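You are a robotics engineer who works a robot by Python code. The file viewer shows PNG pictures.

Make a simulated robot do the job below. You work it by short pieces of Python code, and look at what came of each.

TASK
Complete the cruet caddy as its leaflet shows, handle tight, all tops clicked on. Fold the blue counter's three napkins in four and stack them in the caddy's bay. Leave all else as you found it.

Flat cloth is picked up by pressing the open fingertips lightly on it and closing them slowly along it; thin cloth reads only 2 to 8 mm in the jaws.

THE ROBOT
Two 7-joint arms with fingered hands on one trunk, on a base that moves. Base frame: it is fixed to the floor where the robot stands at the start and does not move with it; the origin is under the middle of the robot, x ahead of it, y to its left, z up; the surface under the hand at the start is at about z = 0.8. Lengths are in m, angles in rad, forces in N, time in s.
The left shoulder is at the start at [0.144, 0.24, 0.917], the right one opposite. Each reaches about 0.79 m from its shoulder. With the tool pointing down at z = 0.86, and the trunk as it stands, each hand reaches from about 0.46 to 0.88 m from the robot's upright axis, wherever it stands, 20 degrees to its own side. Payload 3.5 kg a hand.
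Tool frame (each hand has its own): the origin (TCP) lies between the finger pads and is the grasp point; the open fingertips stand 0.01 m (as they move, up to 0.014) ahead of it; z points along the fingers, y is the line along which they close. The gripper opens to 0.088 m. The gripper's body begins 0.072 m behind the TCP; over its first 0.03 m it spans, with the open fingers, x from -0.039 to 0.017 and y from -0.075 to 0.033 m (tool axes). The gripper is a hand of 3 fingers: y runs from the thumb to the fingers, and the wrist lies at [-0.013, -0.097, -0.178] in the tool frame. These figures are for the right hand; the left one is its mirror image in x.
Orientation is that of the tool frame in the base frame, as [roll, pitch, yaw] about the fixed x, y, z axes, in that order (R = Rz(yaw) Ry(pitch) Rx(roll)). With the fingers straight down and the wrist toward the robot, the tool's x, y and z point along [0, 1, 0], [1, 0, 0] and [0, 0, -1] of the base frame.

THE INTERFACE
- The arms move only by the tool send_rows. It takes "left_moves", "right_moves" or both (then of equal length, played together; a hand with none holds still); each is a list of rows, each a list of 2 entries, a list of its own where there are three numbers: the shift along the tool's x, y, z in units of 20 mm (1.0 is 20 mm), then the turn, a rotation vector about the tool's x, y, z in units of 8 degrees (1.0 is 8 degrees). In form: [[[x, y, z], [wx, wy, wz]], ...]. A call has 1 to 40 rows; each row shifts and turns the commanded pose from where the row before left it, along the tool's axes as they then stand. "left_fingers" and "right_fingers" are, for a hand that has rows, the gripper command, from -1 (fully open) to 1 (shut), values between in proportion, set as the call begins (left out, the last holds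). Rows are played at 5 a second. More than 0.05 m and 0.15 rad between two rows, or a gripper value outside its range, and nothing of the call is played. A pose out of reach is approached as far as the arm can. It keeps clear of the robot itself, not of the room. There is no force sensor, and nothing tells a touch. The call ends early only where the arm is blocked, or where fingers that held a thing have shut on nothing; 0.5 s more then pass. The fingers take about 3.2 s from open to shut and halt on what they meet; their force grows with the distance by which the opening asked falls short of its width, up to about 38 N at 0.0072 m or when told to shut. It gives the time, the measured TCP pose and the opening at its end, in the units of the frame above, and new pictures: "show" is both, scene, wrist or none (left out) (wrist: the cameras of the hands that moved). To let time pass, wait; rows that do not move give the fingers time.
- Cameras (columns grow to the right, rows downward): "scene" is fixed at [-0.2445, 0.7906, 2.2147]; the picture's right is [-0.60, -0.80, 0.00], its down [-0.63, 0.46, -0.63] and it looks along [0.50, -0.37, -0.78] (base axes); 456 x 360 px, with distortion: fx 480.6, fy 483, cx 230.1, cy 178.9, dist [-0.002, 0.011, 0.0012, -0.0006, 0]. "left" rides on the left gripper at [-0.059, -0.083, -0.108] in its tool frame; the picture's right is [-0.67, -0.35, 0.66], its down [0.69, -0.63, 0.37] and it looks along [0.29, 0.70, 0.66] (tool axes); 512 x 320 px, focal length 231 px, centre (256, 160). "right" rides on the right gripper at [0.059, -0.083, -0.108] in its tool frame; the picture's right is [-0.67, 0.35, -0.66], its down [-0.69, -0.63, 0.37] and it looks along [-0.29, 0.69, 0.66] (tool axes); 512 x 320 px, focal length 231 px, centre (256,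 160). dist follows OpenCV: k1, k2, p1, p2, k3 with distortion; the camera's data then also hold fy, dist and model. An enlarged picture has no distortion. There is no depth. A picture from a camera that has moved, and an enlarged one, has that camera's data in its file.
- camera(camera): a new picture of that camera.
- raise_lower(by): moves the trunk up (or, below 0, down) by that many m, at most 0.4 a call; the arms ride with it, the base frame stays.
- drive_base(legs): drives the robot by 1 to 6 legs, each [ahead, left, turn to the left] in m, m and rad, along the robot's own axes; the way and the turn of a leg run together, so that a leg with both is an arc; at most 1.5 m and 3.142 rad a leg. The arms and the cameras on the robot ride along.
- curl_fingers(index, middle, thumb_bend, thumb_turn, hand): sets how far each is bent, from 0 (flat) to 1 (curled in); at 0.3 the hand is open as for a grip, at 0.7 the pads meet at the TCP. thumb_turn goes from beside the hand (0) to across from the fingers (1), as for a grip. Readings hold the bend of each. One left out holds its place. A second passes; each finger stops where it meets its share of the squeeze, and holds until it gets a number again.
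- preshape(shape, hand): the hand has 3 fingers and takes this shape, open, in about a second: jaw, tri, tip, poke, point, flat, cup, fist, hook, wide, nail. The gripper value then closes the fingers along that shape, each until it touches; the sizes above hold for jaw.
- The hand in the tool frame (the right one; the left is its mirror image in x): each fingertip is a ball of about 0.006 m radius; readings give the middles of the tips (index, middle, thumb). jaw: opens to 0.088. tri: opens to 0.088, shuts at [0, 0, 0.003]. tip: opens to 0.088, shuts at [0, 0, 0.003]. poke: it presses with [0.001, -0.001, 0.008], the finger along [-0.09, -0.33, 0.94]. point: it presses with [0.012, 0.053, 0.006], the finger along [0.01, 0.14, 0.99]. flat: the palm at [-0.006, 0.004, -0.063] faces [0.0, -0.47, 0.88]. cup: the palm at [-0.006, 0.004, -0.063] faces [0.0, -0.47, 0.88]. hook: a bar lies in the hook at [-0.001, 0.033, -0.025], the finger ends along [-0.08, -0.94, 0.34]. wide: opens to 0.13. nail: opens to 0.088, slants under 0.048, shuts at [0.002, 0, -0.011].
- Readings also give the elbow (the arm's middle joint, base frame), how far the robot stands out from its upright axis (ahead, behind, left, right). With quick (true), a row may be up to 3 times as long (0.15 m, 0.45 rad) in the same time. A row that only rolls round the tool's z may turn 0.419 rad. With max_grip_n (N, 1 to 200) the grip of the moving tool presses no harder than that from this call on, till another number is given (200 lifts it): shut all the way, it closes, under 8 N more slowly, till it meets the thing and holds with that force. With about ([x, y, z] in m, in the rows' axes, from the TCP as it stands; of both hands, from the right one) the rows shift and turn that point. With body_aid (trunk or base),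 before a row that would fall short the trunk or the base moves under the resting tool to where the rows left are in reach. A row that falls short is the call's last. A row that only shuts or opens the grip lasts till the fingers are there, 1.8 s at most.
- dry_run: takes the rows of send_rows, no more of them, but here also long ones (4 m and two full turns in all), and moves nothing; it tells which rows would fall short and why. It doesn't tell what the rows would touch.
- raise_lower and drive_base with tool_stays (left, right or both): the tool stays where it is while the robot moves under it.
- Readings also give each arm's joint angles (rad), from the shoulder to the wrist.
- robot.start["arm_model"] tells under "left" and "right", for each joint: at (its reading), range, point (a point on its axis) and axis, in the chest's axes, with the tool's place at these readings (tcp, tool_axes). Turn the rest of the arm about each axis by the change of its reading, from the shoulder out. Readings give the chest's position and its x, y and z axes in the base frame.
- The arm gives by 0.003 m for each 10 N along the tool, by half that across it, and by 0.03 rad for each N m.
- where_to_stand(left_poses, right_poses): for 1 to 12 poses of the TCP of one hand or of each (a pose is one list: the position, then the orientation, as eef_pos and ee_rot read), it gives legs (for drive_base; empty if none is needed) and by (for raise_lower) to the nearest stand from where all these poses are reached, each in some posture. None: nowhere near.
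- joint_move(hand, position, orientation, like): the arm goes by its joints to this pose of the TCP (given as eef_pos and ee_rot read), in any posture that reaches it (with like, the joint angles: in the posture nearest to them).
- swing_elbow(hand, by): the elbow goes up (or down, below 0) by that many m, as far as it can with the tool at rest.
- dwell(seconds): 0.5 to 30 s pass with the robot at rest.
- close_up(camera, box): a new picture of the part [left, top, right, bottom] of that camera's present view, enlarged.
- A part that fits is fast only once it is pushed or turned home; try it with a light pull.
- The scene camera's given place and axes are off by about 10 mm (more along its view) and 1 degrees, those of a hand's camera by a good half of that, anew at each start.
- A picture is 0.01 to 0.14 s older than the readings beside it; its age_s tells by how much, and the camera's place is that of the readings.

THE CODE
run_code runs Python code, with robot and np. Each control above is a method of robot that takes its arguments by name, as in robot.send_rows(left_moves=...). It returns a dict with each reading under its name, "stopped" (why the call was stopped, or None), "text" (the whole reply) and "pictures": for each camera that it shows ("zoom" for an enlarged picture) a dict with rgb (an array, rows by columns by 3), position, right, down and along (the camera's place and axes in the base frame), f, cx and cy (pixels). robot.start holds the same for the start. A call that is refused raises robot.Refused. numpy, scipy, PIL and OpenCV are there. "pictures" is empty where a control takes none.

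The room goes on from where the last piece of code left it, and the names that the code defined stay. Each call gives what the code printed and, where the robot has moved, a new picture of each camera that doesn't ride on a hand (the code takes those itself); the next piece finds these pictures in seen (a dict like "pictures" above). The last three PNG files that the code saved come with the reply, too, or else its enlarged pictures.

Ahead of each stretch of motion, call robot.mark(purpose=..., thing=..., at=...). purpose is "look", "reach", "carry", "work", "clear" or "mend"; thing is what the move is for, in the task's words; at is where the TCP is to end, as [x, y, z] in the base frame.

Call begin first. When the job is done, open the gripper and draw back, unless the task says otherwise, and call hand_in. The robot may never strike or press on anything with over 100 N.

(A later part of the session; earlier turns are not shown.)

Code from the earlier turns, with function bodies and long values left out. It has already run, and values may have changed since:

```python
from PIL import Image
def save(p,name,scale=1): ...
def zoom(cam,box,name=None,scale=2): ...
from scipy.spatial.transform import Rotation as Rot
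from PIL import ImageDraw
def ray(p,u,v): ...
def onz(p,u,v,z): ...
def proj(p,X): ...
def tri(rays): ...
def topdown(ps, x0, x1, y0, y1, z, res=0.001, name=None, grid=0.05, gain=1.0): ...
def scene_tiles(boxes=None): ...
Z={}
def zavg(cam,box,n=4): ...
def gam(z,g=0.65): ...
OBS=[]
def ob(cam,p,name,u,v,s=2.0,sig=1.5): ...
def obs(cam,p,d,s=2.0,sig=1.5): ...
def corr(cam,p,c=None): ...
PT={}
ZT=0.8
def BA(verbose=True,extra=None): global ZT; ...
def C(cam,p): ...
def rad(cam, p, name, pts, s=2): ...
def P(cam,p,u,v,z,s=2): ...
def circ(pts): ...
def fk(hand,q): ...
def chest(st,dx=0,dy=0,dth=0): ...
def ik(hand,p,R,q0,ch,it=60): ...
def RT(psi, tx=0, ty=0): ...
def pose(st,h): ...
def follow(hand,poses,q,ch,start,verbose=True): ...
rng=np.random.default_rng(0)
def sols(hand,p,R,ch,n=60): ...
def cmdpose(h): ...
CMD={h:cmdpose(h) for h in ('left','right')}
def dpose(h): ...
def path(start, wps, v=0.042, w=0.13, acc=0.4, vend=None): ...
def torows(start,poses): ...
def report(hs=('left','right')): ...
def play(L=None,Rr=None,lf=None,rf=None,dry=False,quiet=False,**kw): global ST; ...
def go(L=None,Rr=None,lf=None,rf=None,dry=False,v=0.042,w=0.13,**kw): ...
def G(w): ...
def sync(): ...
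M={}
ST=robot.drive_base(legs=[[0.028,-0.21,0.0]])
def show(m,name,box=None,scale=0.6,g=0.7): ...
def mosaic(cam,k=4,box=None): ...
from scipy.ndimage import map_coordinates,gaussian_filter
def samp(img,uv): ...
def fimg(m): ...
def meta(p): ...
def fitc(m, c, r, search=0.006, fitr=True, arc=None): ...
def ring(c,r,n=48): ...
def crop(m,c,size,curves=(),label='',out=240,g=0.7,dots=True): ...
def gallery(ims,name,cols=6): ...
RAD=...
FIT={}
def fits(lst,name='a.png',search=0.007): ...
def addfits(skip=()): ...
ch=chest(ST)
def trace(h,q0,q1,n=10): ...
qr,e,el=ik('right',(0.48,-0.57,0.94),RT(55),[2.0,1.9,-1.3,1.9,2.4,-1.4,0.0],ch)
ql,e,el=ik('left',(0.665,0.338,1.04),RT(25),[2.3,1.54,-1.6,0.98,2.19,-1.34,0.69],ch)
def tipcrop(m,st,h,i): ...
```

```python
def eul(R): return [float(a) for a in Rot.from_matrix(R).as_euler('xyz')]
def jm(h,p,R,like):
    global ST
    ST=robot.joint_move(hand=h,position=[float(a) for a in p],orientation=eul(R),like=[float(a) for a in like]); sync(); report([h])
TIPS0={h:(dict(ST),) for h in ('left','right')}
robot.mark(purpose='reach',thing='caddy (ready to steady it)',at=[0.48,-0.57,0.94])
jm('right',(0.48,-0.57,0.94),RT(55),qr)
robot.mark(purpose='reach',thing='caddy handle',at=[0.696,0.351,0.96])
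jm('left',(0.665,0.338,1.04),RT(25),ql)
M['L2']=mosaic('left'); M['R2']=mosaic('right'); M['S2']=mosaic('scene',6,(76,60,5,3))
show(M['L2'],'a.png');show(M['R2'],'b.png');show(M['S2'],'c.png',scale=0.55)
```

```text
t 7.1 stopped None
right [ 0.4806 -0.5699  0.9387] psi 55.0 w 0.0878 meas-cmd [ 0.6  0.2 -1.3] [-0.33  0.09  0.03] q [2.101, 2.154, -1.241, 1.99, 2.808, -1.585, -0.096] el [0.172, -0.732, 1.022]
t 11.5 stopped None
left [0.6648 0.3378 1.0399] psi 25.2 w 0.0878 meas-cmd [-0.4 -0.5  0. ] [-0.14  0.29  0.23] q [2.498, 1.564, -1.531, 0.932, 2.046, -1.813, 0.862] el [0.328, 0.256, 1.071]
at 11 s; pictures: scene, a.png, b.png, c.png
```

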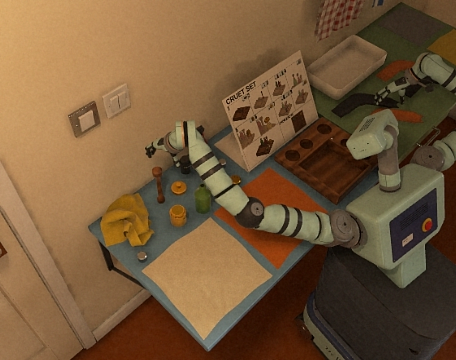

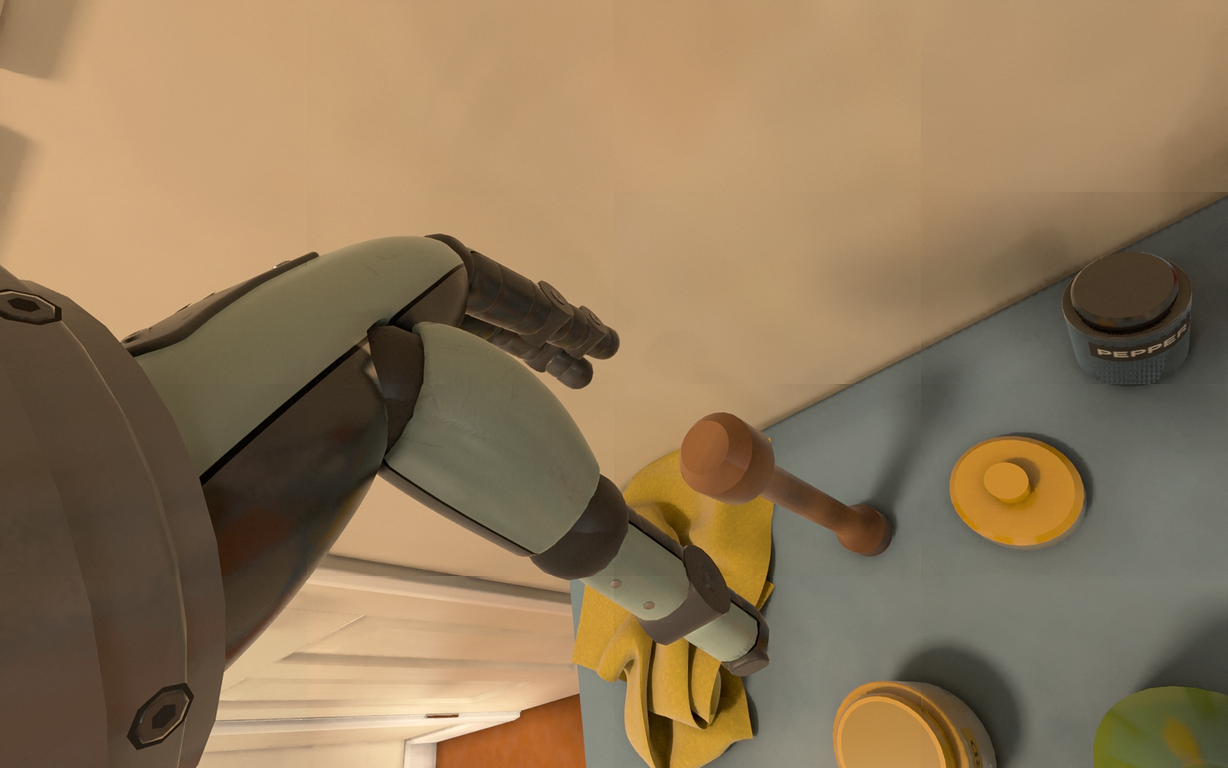

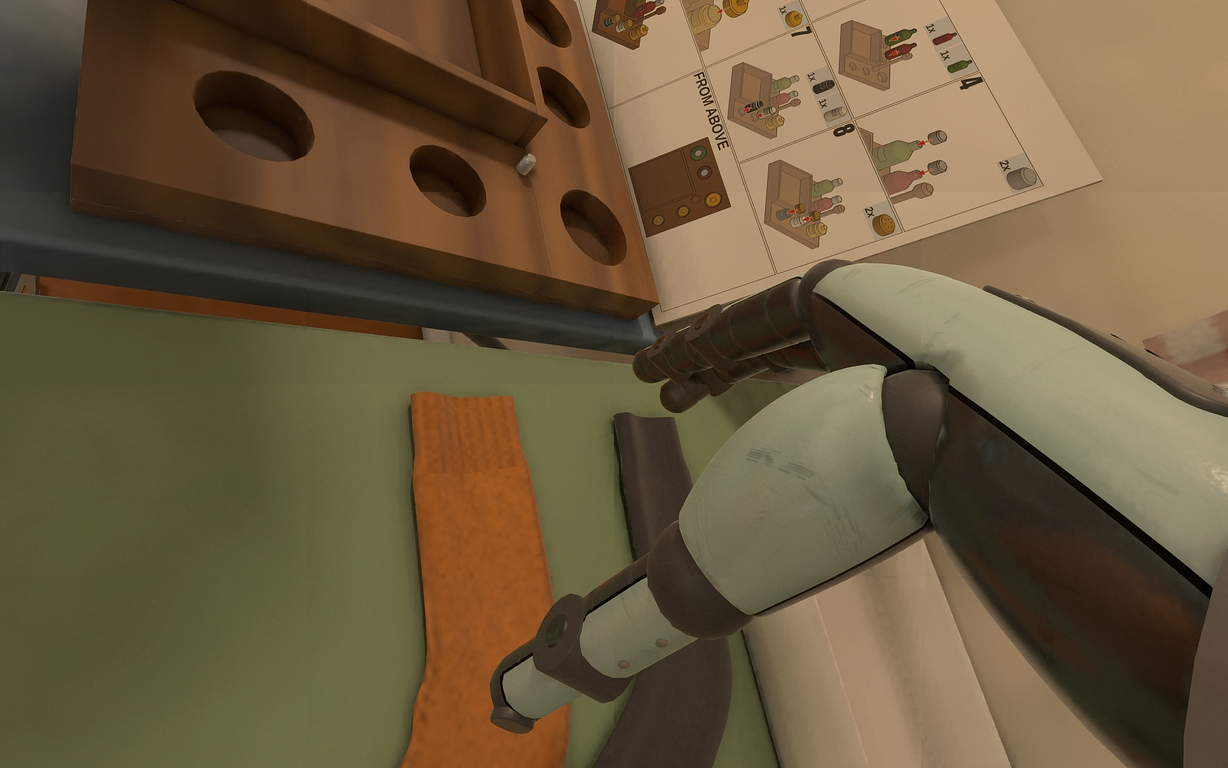

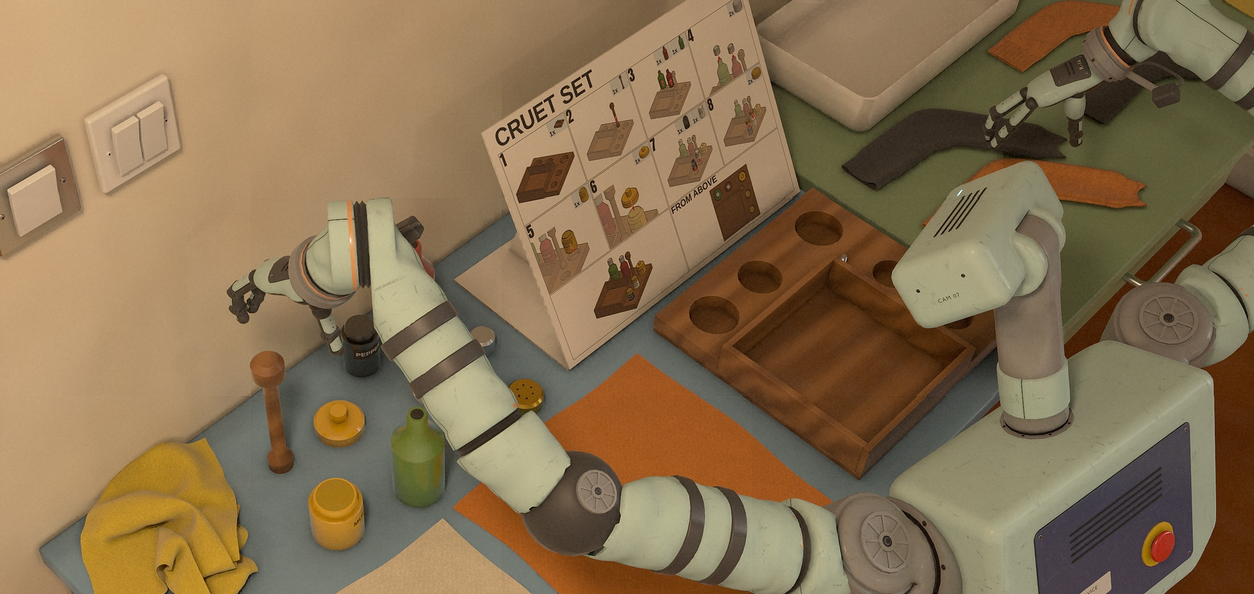

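```python
PT['hG']=np.array([0.563,-0.158,0.829]); PT['hS']=np.array([0.486,-0.371,0.830]); PT['hP']=np.array([0.397,-0.385,0.830])
RAD.update(hG=0.0295,hR=0.0265,hM=0.0295,hS=0.0225,hP=0.0225)
fits({'L2':['handle','knob','pepper'],'R2':['hR','hM','hS','hP','hG'],'S2':['hG'],'R1':['hG'],'L1':['hG']},'a.png',0.011)
z=zoom('right',[200,52,240,77]); z['cam']='right'; M['R2z']=z; save(gam(z),'b.png',2)
z=zoom('scene',[318,126,343,146]); z['cam']='scene'; M['S2z']=z; save(gam(z),'c.png',2)
```

```text
at 11 s; pictures: a.png, b.png, c.png
```

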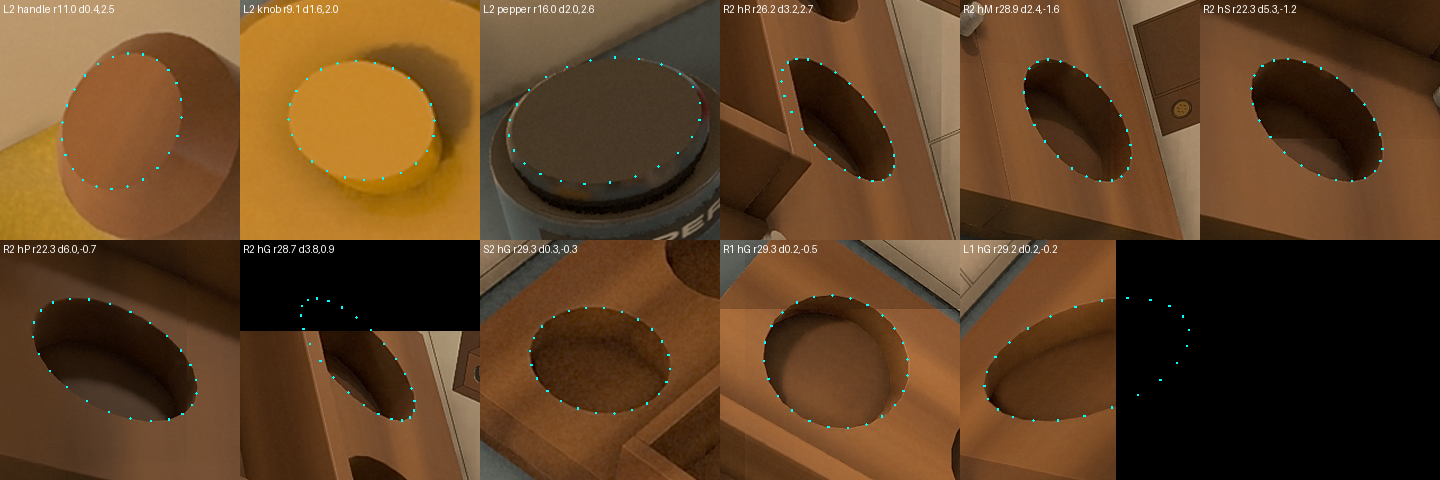

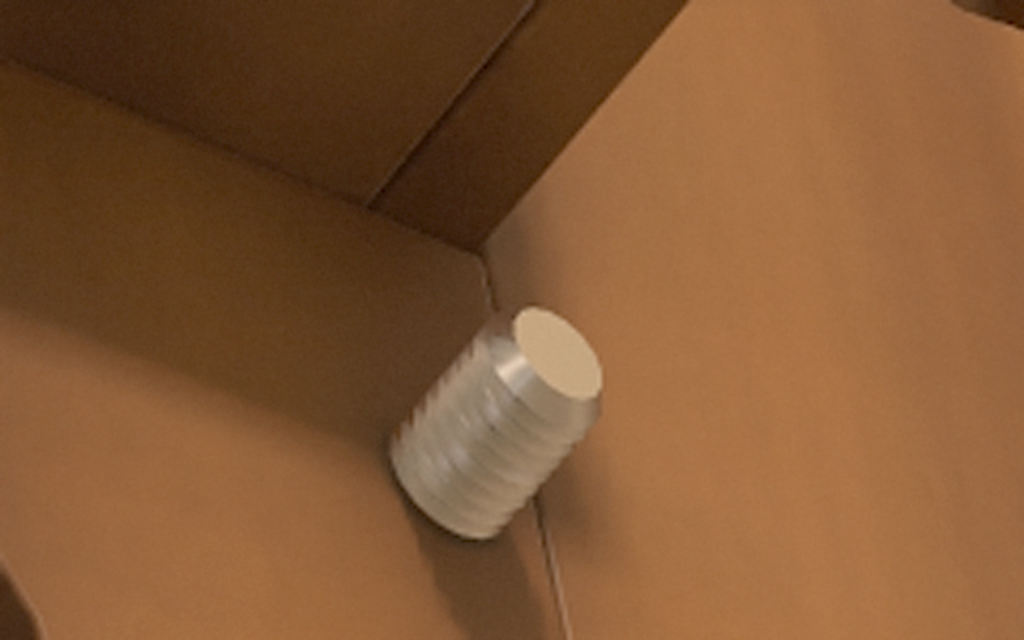

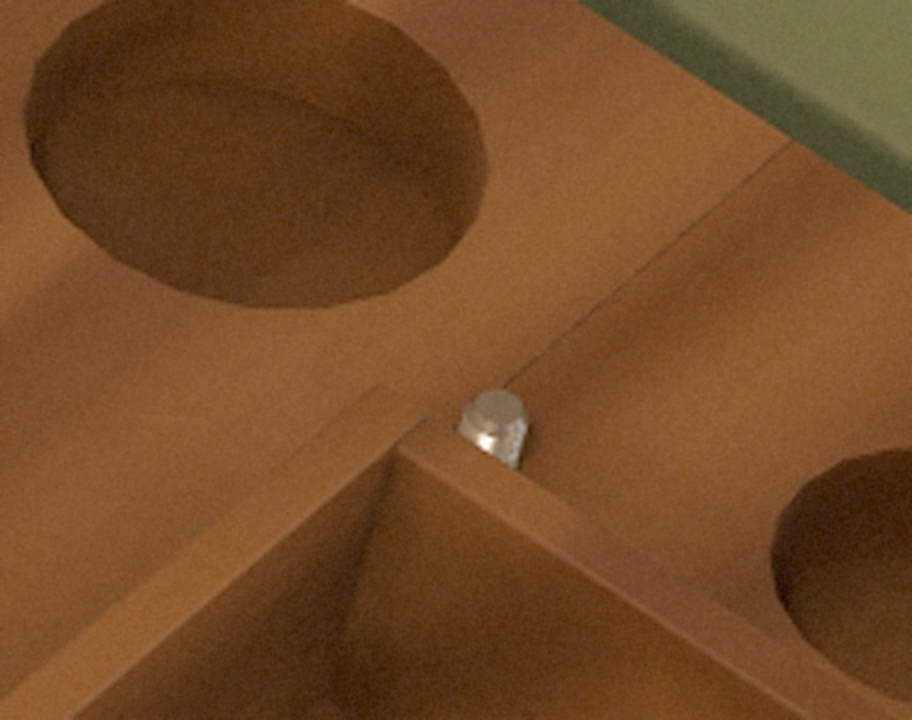

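```python
addfits([('R2','hG')])
ob('right',M['R2z'],'stud',557,353,2,4); ob('scene',M['S2z'],'stud',497,409,2,2)
def extra(P,zt):
    r=[]
    hs=[n for n in ('hG','hR','hM','hS','hP') if n in P]
    zm=np.mean([P[n][2] for n in hs])
    r+=[(P[n][2]-zm)/0.0003 for n in hs]
    for a,b in (('capL','capR'),('gA','gB'),('salt','pepper')):
        if a in P and b in P: r.append((P[a][2]-P[b][2])/0.0003)
    return r
OBS.append(('right',meta(M['R1']),'hS',*proj(corr('right',meta(M['R1'])),fitc(M['R1'],PT['hS'],0.0225,0.004)[0]),1.0)) if not any(o[2]=='hS' and o[1]['position'][1]>-0.3 for o in OBS) else None
BA(extra=extra)
ST1=TIPS0['left'][0]
gallery([tipcrop(M[k],ST1,h,i) for k,h in (('L1','left'),('R1','right')) for i in range(3)],'a.png',3)
```

```text
scene [-0.0115 -0.006   0.0031 -0.0139  0.028  -0.0147] [0.0059 0.0057 0.004  0.0031 0.0033 0.0014]
left [-0.0033  0.006  -0.0058 -0.0039 -0.0125 -0.0047] [0.0026 0.0019 0.0026 0.0015 0.0023 0.0009]
right [-0.0026  0.0013  0.0015  0.0089  0.0066  0.0111] [0.0026 0.0016 0.0026 0.0022 0.0026 0.0012]
ZT 0.8017 0.004
cadBL [ 0.5984 -0.0961  0.8327] [4.1 3.6 6.8] [('r', 1.5), ('s', 1.1)]
capL [0.5279 0.5291 0.8249] [0.9 0.9 3.8] [('l', 0.7), ('s', 0.9)]
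capR [0.6967 0.0822 0.8249] [1.1 0.9 3.8] [('l', 0.3), ('r', 0.6), ('l', 0.3), ('r', 0.6), ('s', 0.3)]
gA [0.5808 0.1592 0.8179] [1.  0.9 3.8] [('l', 0.1), ('r', 0.5), ('l', 0.1), ('s', 1.4)]
gB [0.6059 0.0883 0.818 ] [1.  0.9 3.8] [('l', 0.3), ('r', 0.9), ('l', 0.6), ('r', 0.4), ('s', 0.5)]
green [0.5804 0.2515 0.9291] [1.9 1.2 4.2] [('l', 0.4), ('s', 0.4)]
hG [ 0.5617 -0.1539  0.8288] [0.8 0.8 3.8] [('r', 0.0), ('s', 0.7), ('r', 0.1), ('l', 0.3)]
hM [ 0.5927 -0.3512  0.8287] [0.7 0.7 3.9] [('r', 0.3), ('r', 0.2), ('s', 0.7), ('r', 0.3)]
hR [ 0.5749 -0.2378  0.8288] [0.7 0.7 3.9] [('r', 0.3), ('s', 0.3), ('r', 0.1)]
hS [ 0.4871 -0.3701  0.8288] [0.8 0.7 3.8] [('r', 0.2), ('r', 0.4)]
handle [0.693  0.3553 0.978 ] [1.2 1.  3.9] [('l', 0.4), ('s', 1.4), ('l', 0.6)]
knob [0.6971 0.2768 0.8309] [1.2 0.8 3.9] [('l', 0.5), ('r', 0.2), ('l', 0.9), ('s', 1.9), ('l', 0.5)]
leafBL [0.8001 0.0466 0.803 ] [2.1 1.1 4.2] [('r', 0.4), ('l', 1.0), ('s', 1.0)]
must [0.5872 0.3509 0.8612] [1.6 1.  4.2] [('s', 0.5), ('l', 0.7)]
pepper [0.7572 0.2076 0.8687] [1.2 0.8 3.9] [('l', 0.4), ('r', 0.6), ('s', 0.9), ('l', 0.9)]
red [0.7765 0.1219 0.93  ] [1.4 0.8 3.9] [('r', 0.2), ('l', 0.2), ('s', 0.2)]
salt [0.6785 0.1657 0.8688] [1.1 0.9 3.9] [('l', 0.5), ('r', 0.1), ('l', 0.5), ('s', 0.1)]
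stud [ 0.5343 -0.3348  0.8415] [0.8 0.8 3.9] [('r', 0.6), ('s', 0.5)]
t_beFR [0.531  0.255  0.8027] [1.  1.  3.9] [('r', 0.3), ('l', 0.5)]
t_orFL [0.5352 0.2375 0.8027] [1.2 1.1 4. ] [('r', 0.5), ('l', 1.4)]
t_orFR [ 0.5842 -0.0597  0.8029] [1.4 1.3 4.1] [('r', 0.7), ('s', 0.6)]
yel [0.7691 0.4044 0.8029] [2.2 1.  4.4] [('l', 1.0), ('s', 0.7)]
at 11 s; pictures: a.png
```

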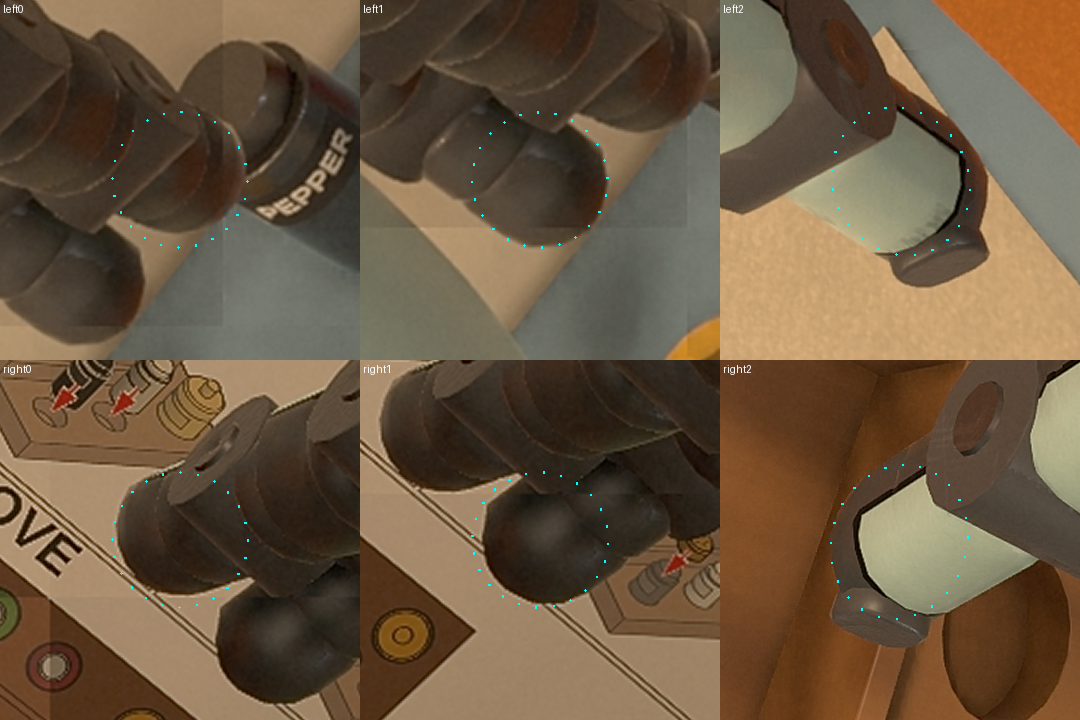

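```python
PIN={}
for h,k,(du,dv) in (('left','L1',(181,183)),('right','R1',(187,182))):
    im=tipcrop(M[k],ST1,h,1); o,s=im.info['map']; uv=o+np.array([du,dv])*s
    p,R=pose(ST1,h); PIN['tip'+h]=p+R@np.array(ST1[h+'_fingertips'][1])
    for _ in range(2): OBS.append((h,meta(M[k]),'tip'+h,uv[0],uv[1],2.0))
def extra2(P,zt):
    r=extra(P,zt)
    for n,X in PIN.items(): r+=list((P[n]-X)/0.0005)
    return r
_tri=tri
def tri(rays):
    try:
        X,e=_tri(rays)
        if np.linalg.norm(np.cross(rays[0][1],rays[-1][1]))>1e-3 or len(rays)>2: return X,e
    except np.linalg.LinAlgError: pass
    return rays[0][0]+0.19*rays[0][1],[0]
BA(extra=extra2)
PROF=dict(handle=[(0,14),(10,14),(22,8),(138,8),(150,17),(168,17),(176,11)],
 green=[(0,27.5),(80,27.5),(104,11),(127,11)],red=[(0,25),(80,25),(104,11),(127,11)],salt=[(0,21),(55,21),(55,16.5),(67,16.5)],must=[(0,28),(48,28),(48,23),(59,23)],knob=[(0,28),(12,28),(15,25),(15,9),(29,9)],gA=[(0,21),(13,21),(16,18.3)],capR=[(0,15.5),(20,15.5),(23,12.5)])
def prof(n,base,axis=None):
    return [ring(np.array(base)+[0,0,h/1000],r/1000,40) for h,r in PROF[n]]
ims=[]
for k,n,s in (('L2','handle',0.09),('L0','handle',0.1),('L0','green',0.08),('L0','red',0.08),('L0','salt',0.05),('L0','must',0.05),('R0','knob',0.04),('R0','gA',0.03),('R0','capR',0.025)):
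    b=np.r_[PT[n][:2],ZT]; ims.append(crop(M[k],(b+PT[n])/2,s,prof(n,b),n,out=480))
gallery(ims,'a.png',3)
```

```text
scene [-0.0114 -0.0063  0.0029 -0.0141  0.0278 -0.0145] [0.0053 0.0053 0.0028 0.0031 0.003  0.0014]
left [-0.0033  0.0058 -0.0056 -0.0043 -0.0125 -0.0045] [0.0007 0.0007 0.0008 0.0014 0.0017 0.0009]
right [-0.0031  0.0012  0.0017  0.0088  0.0071  0.0113] [0.0007 0.0007 0.0009 0.0018 0.0023 0.0011]
ZT 0.8016 0.0015
cadBL [ 0.5985 -0.096   0.8324] [4.  3.6 5.7] [('r', 1.5), ('s', 1.1)]
capL [0.5281 0.5293 0.8246] [0.7 0.8 1. ] [('l', 0.7), ('s', 0.8)]
capR [0.6969 0.0823 0.8247] [0.7 0.5 1. ] [('l', 0.3), ('r', 0.6), ('l', 0.3), ('r', 0.5), ('s', 0.2)]
gA [0.581  0.1593 0.8177] [0.6 0.5 0.9] [('l', 0.2), ('r', 0.5), ('l', 0.1), ('s', 1.5)]
gB [0.6061 0.0884 0.8177] [0.6 0.6 0.9] [('l', 0.3), ('r', 0.8), ('l', 0.7), ('r', 0.4), ('s', 0.6)]
green [0.5806 0.2515 0.9288] [1.7 0.8 2. ] [('l', 0.5), ('s', 0.5)]
hG [ 0.5618 -0.1538  0.8286] [0.5 0.5 0.9] [('r', 0.1), ('s', 0.6), ('r', 0.1), ('l', 0.4)]
hM [ 0.5927 -0.3511  0.8285] [0.5 0.6 0.9] [('r', 0.4), ('r', 0.3), ('s', 0.7), ('r', 0.3)]
hR [ 0.5749 -0.2376  0.8285] [0.5 0.6 0.9] [('r', 0.3), ('s', 0.3), ('r', 0.1)]
hS [ 0.4871 -0.3699  0.8286] [0.5 0.6 0.8] [('r', 0.1), ('r', 0.2)]
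handle [0.6932 0.3554 0.9778] [0.8 0.6 1. ] [('l', 0.4), ('s', 1.4), ('l', 0.6)]
knob [0.6973 0.2769 0.8306] [0.7 0.5 1.1] [('l', 0.5), ('r', 0.2), ('l', 0.9), ('s', 1.8), ('l', 0.5)]
leafBL [0.8003 0.0467 0.8027] [1.7 0.9 2. ] [('r', 0.4), ('l', 1.1), ('s', 1.0)]
must [0.5875 0.351  0.8609] [1.4 0.7 1.9] [('s', 0.4), ('l', 0.7)]
pepper [0.7574 0.2076 0.8684] [0.8 0.5 1.1] [('l', 0.5), ('r', 0.6), ('s', 0.9), ('l', 1.0)]
red [0.7767 0.122  0.9297] [1.  0.5 1.2] [('r', 0.3), ('l', 0.1), ('s', 0.2)]
salt [0.6787 0.1658 0.8685] [0.8 0.5 1.1] [('l', 0.5), ('r', 0.1), ('l', 0.5), ('s', 0.1)]
stud [ 0.5342 -0.3346  0.8413] [0.6 0.7 0.9] [('r', 0.7), ('s', 0.6)]
t_beFR [0.5311 0.2551 0.8025] [0.8 0.7 1.3] [('r', 0.3), ('l', 0.5)]
t_orFL [0.5354 0.2376 0.8025] [0.9 0.8 1.6] [('r', 0.5), ('l', 1.4)]
t_orFR [ 0.5843 -0.0596  0.8027] [1.3 1.2 1.7] [('r', 0.7), ('s', 0.6)]
tipleft [0.4894 0.1509 1.08  ] [0.5 0.5 0.5] [('l', 0.1), ('l', 0.1)]
tipright [ 0.5206 -0.2124  1.048 ] [0.5 0.5 0.5] [('r', 0.2), ('r', 0.2)]
yel [0.7694 0.4046 0.8025] [2.  0.8 2.3] [('l', 1.0), ('s', 0.8)]
at 11 s; pictures: a.png
```

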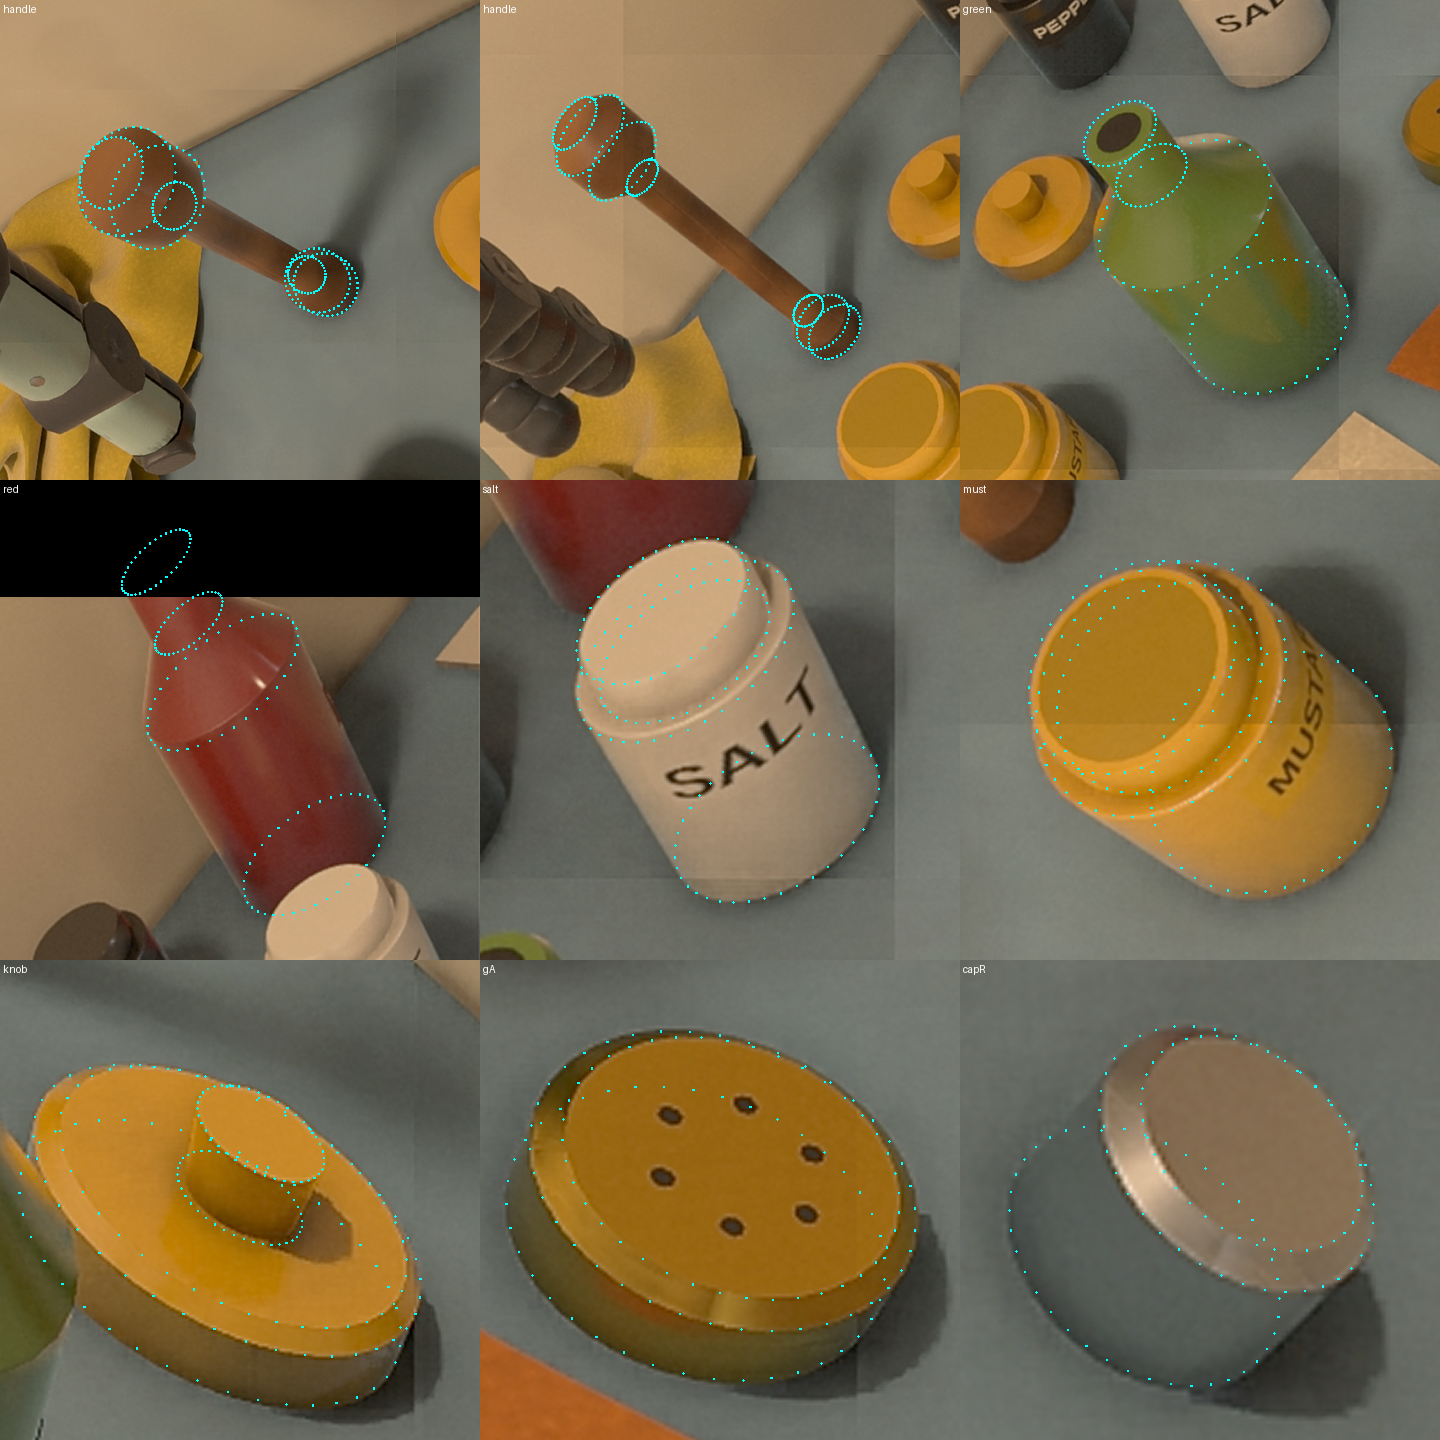

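```python
def up(p,dz): return np.array(p,float)+[0,0,dz]
def tcp_for(c,R,z,h='left'):
    p=np.array([c[0],c[1],z])-R@np.array([0.002 if h=='left' else -0.002,0,0]); p[2]=z; return p
def bias(h):
    p,R=pose(ST,h); return p-CMD[h][0]
def grip(h,g,n=None,**kw):
    global ST
    a={h+'_moves':[[[0,0,0],[0,0,0]]]*(n or 1),h+'_fingers':float(g)}
    ST=robot.send_rows(**a,**kw); print('grip',h,ST[h+'_grip_width'],ST[h+'_fingertips'],ST['stopped'],'t',ST['clock'])
Rg=RT(25); pg=tcp_for(PT['handle'],Rg,0.966)
w=[(up(pg,0.035),Rg,0.015,0.025),(pg,Rg,0,0.018)]
if go(L=w,dry=True):
    go(L=w,lf=G(0.056))
    print('err',(pose(ST,'left')[0]-pg)*1000, ST['left_fingertips'])
    M['L3']=mosaic('left',4,(128,80,3,3)); 
    c,r,s=fitc(M['L3'],PT['handle'],0.011,0.004); print(c-PT['handle'],r)
    b=np.r_[PT['handle'][:2],ZT]; gallery([crop(M['L3'],up(b,0.13),0.07,prof('handle',b),out=720)],'a.png')
```

```text
5 rows; ['every row is in reach']
t 12.9 stopped None
left [0.6937 0.3528 0.9658] psi 25.2 w 0.0563 meas-cmd [-0.3 -0.8 -0.2] [-0.14  0.29  0.22] q [2.29, 1.583, -1.525, 0.967, 1.995, -1.56, 0.778] el [0.334, 0.2651, 1.044]
err [-0.3146 -0.7644 -0.2   ] [[-0.0053, 0.0344, 0.0042], [0.0091, 0.0336, 0.0032], [-0.0002, -0.0341, 0.0032]]
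[-0.0002 -0.0001  0.    ] 0.010910650773158087
at 13 s; pictures: scene, a.png
```

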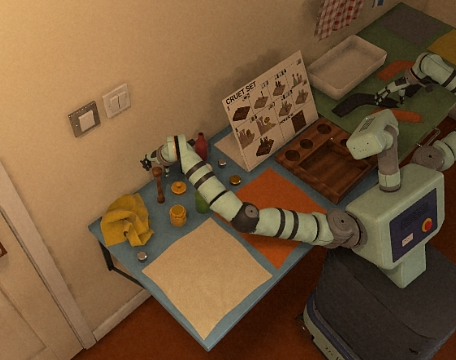

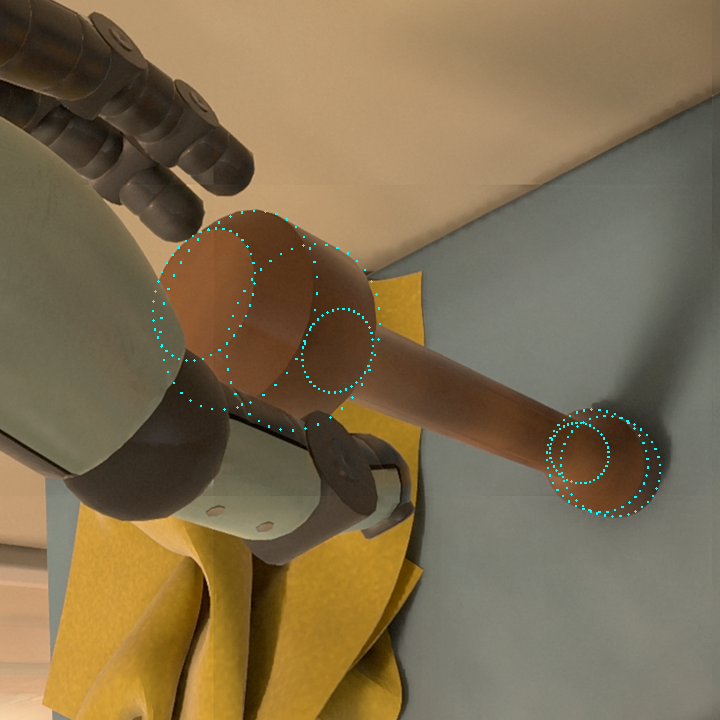

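```python
play([(CMD['left'][0]-bias('left'),CMD['left'][1])]*7,lf=1.0)
print(ST['left_fingertips'])
M['L4']=mosaic('left',4,(128,80,3,3))
c,r,s=fitc(M['L4'],PT['handle'],0.011,0.004); print(c-PT['handle'],r)
b=np.r_[PT['handle'][:2],ZT]; gallery([crop(M['L4'],up(b,0.13),0.07,prof('handle',b),out=720)],'a.png')
S=PT['stud']
for psi in (25,10,0,-10,-20):
    R=RT(psi); p=tcp_for(S,R,1.018)
    w=[(up(CMD['left'][0],0.035),None,0.02),((0.635,0.23,1.045),RT(15),0.08),((0.535,0.0,1.045),RT(min(psi,5)),0.12),(up(p,0.027),R,0.015),(p,R)]
    print(psi); go(L=w,dry=True)
```

```text
t 15.8 stopped None
left [0.6942 0.3542 0.966 ] psi 25.2 w 0.0189 meas-cmd [-0.1 -0.1 -0.2] [-0.24  0.24  0.22] q [2.288, 1.578, -1.524, 0.955, 1.997, -1.56, 0.771] el [0.335, 0.265, 1.044]
[[-0.0045, 0.0158, 0.0025], [0.0107, 0.0189, 0.0026], [0.0008, -0.02, 0.0026]]
[-0.0008  0.002   0.    ] 0.010840049577685414
25
22 rows; ['every row is in reach']
10
22 rows; ['every row is in reach']
0
22 rows; ['every row is in reach']
-10
22 rows; ['every row is in reach']
-20
22 rows; ['every row is in reach']
at 16 s; pictures: scene, a.png
```

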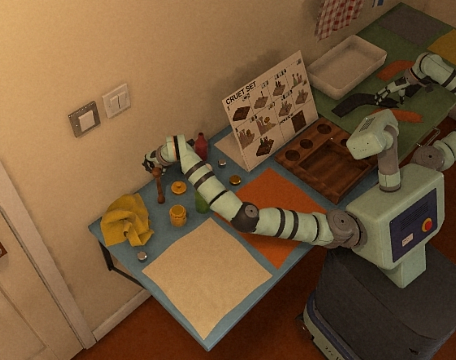

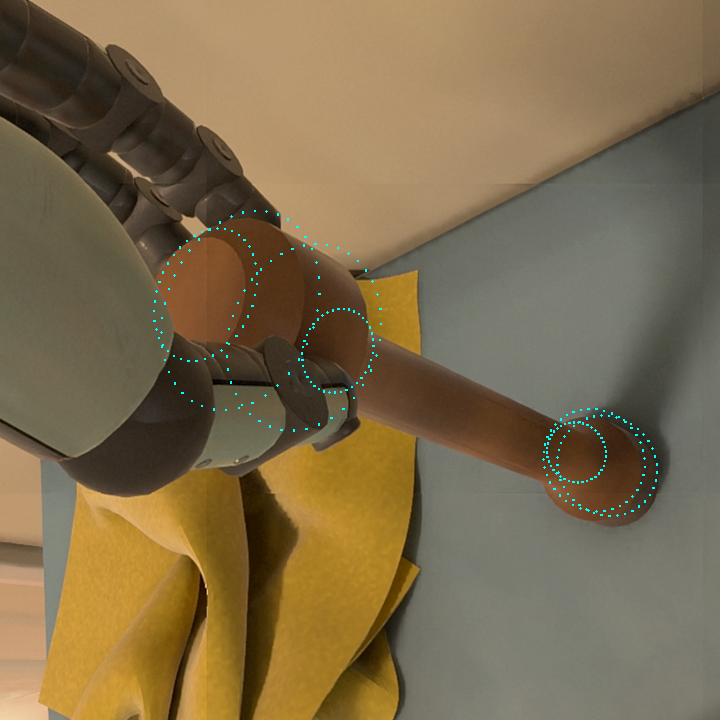

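```python
R=RT(20); p=tcp_for(S,R,1.02)-R@[0.002,0,0]
w=[(up(CMD['left'][0],0.035),None,0.02),((0.635,0.23,1.045),RT(15),0.08),((0.535,0.0,1.045),RT(10),0.12),(up(p,0.027),R,0.015),(p,R,0,0.015)]
w2=w+[(tcp_for(S,RT(a),0.998),RT(a),0) for a in (20,-10,-40,-70,-100,-120,-140,-160)]
go(L=w2,dry=True)
robot.mark(purpose='carry',thing='caddy handle',at=[float(a) for a in tcp_for(S,R,1.0)])
go(L=w)
M['L5']=mosaic('left',4); M['R5']=mosaic('right',4,(128,0,2,2))
show(M['L5'],'a.png'); show(M['R5'],'b.png',scale=1.0)
```

```text
48 rows; ['left hand would fall short: row 22, 23, 24 (row 22: joint 5 at its end (1 is at the shoulder); short by 0.0 m and 0.087 rad; no clear posture reaches the last pose from here; it does with the base 0.1 m ahead and 0.0 to the left; it does with the tool turned by [-0.227, -0.471, 0.0] rad about the base axes; with body_aid the robot looks for a place from which the rows are in reach)']
t 21.4 stopped None
left [ 0.5354 -0.339   1.0204] psi 20.0 w 0.0185 meas-cmd [-0.2 -0.6  0.4] [ 0.19 -0.03  0.01] q [2.817, 0.354, -1.468, 1.206, 2.525, -2.267, 2.536] el [0.388, -0.079, 1.1529]
at 21 s; pictures: scene, a.png, b.png
```

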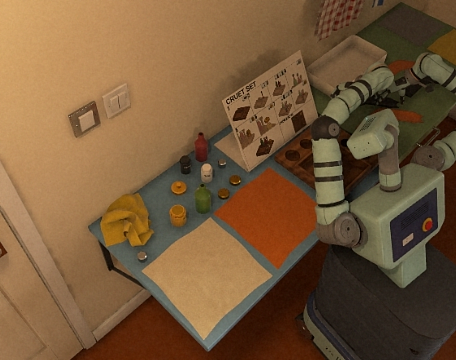

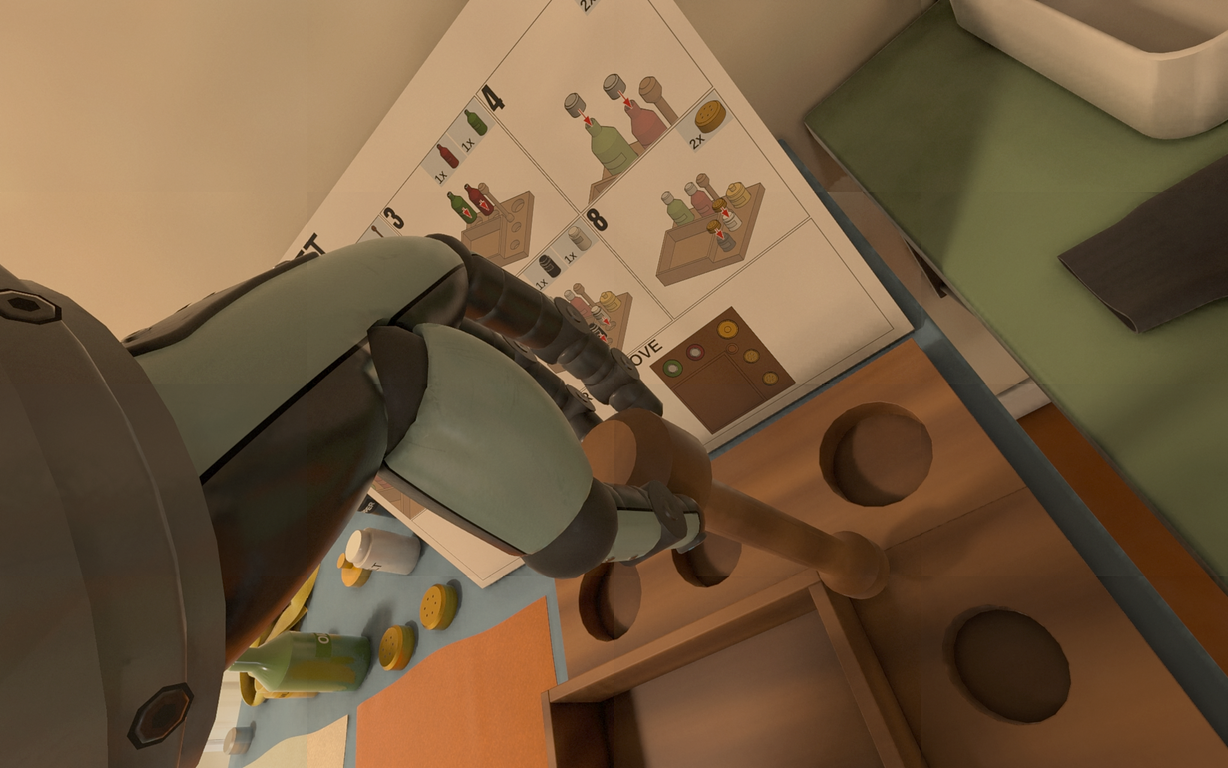

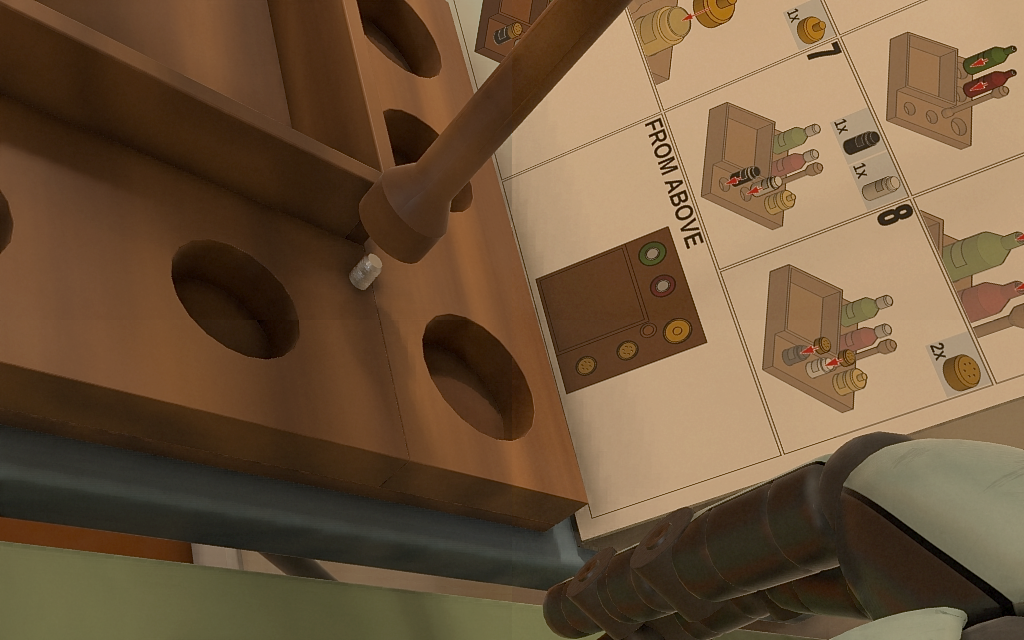

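```python
PT['hP']=np.array([0.398,-0.384,0.8286])
fits({'L5':['hM','hS','gA','gB','salt'],'R2':['hP']},'a.png',0.004)
from scipy.spatial import ConvexHull
from scipy.optimize import minimize
def outline(q,base,seg,Rm=np.eye(3),n=90):
    th=np.linspace(0,2*np.pi,60,endpoint=False)
    X=np.concatenate([np.stack([r*np.cos(th),r*np.sin(th),h+0*th],1)/1000 for h,r in seg])@Rm.T+base
    uv=proj(q,X); H=uv[ConvexHull(uv).vertices]; H=np.r_[H,H[:1]]
    s=np.r_[0,np.cumsum(np.linalg.norm(np.diff(H,axis=0),axis=1))]; t=np.linspace(0,s[-1],n,endpoint=False)
    f=lambda t:np.stack([np.interp(t%s[-1],s,H[:,0]),np.interp(t%s[-1],s,H[:,1])],1)
    T=f(t+1.5)-f(t-1.5); N=np.stack([T[:,1],-T[:,0]],1); return f(t),N/np.linalg.norm(N,axis=1)[:,None]
def fitsil(ms,base,segs,free=(0,1,2),search=0.003,Rm=np.eye(3),name=None,size=0.03,cen=None):
    qs=[corr(m['cam'],meta(m)) for m in ms]; base=np.array(base,float); free=list(free)
    def mk(x):
        d=np.zeros(5); d[free]=x
        return base+d[:3]/1000,Rot.from_rotvec([d[3]*0.01,d[4]*0.01,0]).as_matrix()@Rm
    def sc(x,d=1.3):
        b,Rr=mk(x); t=0
        for m,q in zip(ms,qs):
            for seg in segs:
                uv,N=outline(q,b,seg,Rr); t+=np.sqrt(np.linalg.norm(samp(fimg(m),uv+d*N)-samp(fimg(m),uv-d*N),axis=1)).mean()
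        return t
    k=len(free); cand=[np.zeros(k)]+[rng.uniform(-1,1,k)*search*1000 for i in range(120)]
    cand=sorted(cand,key=lambda x:-sc(x,3))[:4]; res=[]
    for x in cand:
        for d,st in ((2.5,0.8),(1.3,0.3)):
            s=minimize(lambda x:-sc(x,d),x,method='Nelder-Mead',options=dict(initial_simplex=x+np.r_[np.zeros((1,k)),np.eye(k)*st],xatol=0.03,fatol=1e-4)); x=s.x
        res.append((s.fun,x))
    x=min(res,key=lambda a:a[0])[1]; b,Rr=mk(x); ims=[]
    for m,q in zip(ms,qs):
        im=crop(m,b+Rr@[0,0,np.mean([h for s in segs for h,r in s])/1000 if cen is None else cen],size,[],m['cam'],out=480); o,s=im.info['map']; D=ImageDraw.Draw(im)
        for seg in segs:
            for p in (outline(q,b,seg,Rr,50)[0]-o)/s: D.ellipse([p[0]-1,p[1]-1,p[0]+1,p[1]+1],fill=(0,255,255))
        ims.append(im)
    if name: gallery(ims,name)
    return b,Rr,x.round(2)
pl,Rl=pose(ST,'left')
b,_,x=fitsil([M['L5'],M['R5']],np.r_[S[:2],pl[2]-0.1644],[[(0,14),(10,14),(22,8)]],name='b.png')
print('foot',b,x,'vs stud',(b-S)*1000,'in tool',Rl.T@(b-pl))
c,r,s=fitc(M['L5'],np.r_[S[:2],b[2]+0.176],0.011,0.004); print('top',c,r,Rl.T@(c-pl))
gallery([crop(M['L5'],c,0.03,[ring(c,r)],out=480)],'c.png')
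```

```text
foot [ 0.5316 -0.334   0.8559] [-2.61  0.6  -0.13] vs stud [-2.6107  0.5973 14.5781] in tool [ 0.0055 -0.0021  0.1645]
top [ 0.5333 -0.3349  1.0319] 0.011001000083573052 [ 0.0046 -0.0005 -0.0115]
at 21 s; pictures: a.png, b.png, c.png
```

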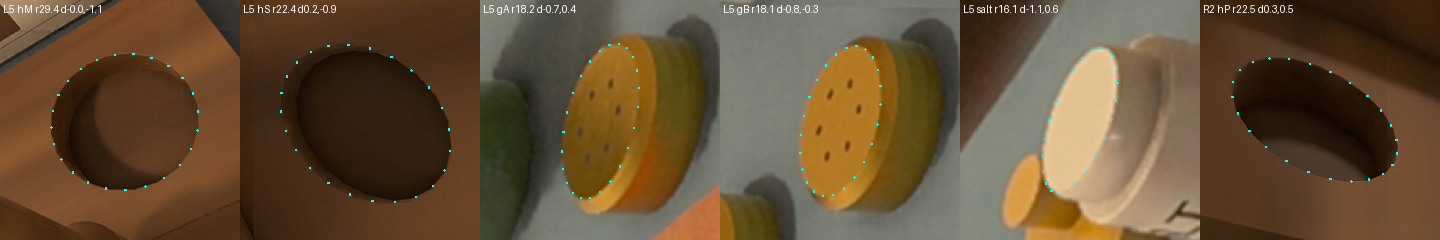

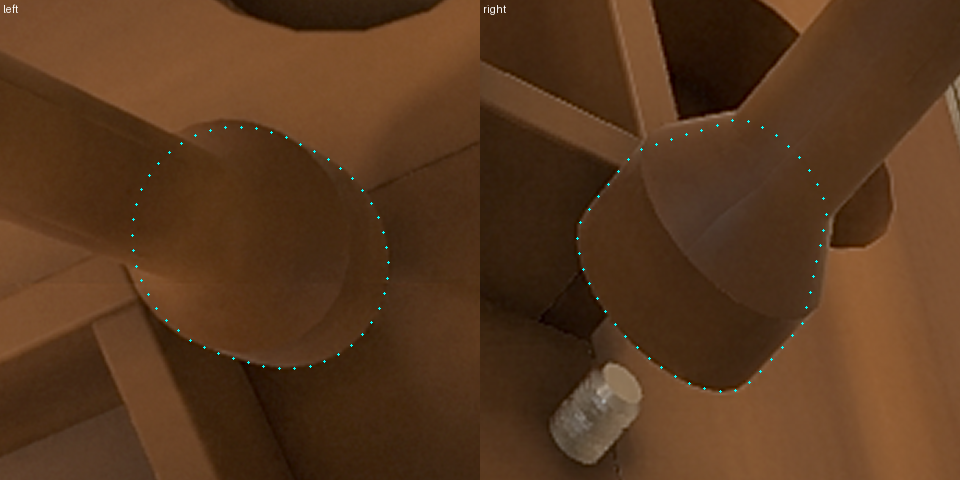

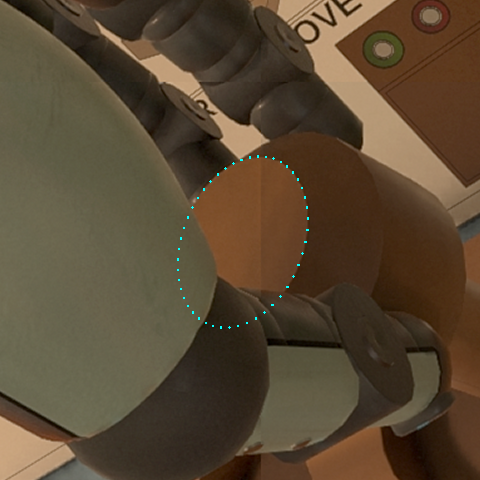

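```python
FIT.pop(('L5','hS')); addfits()
FOOT=[[(0,14),(14,14),(24,8)]]
for ms,free in (([M['L5']],(0,1)),([M['R5']],(0,1)),([M['L5'],M['R5']],(0,1,2))):
    b,_,x=fitsil(ms,np.r_[S[:2],pl[2]-0.1644],FOOT,free,name='b.png'); print((b-S)*1000)
c,r,s=fitc(M['R5'],S,0.0035,0.002); print('stud in right',(c-S)*1000,r)
```

```text
[-2.4869  0.376  14.7091]
[-2.971   0.3714 14.7091]
[-2.6415  0.4647 14.6368]
stud in right [-0.3459 -0.1879  0.    ] 0.003015657926015075
at 21 s; pictures: b.png
```

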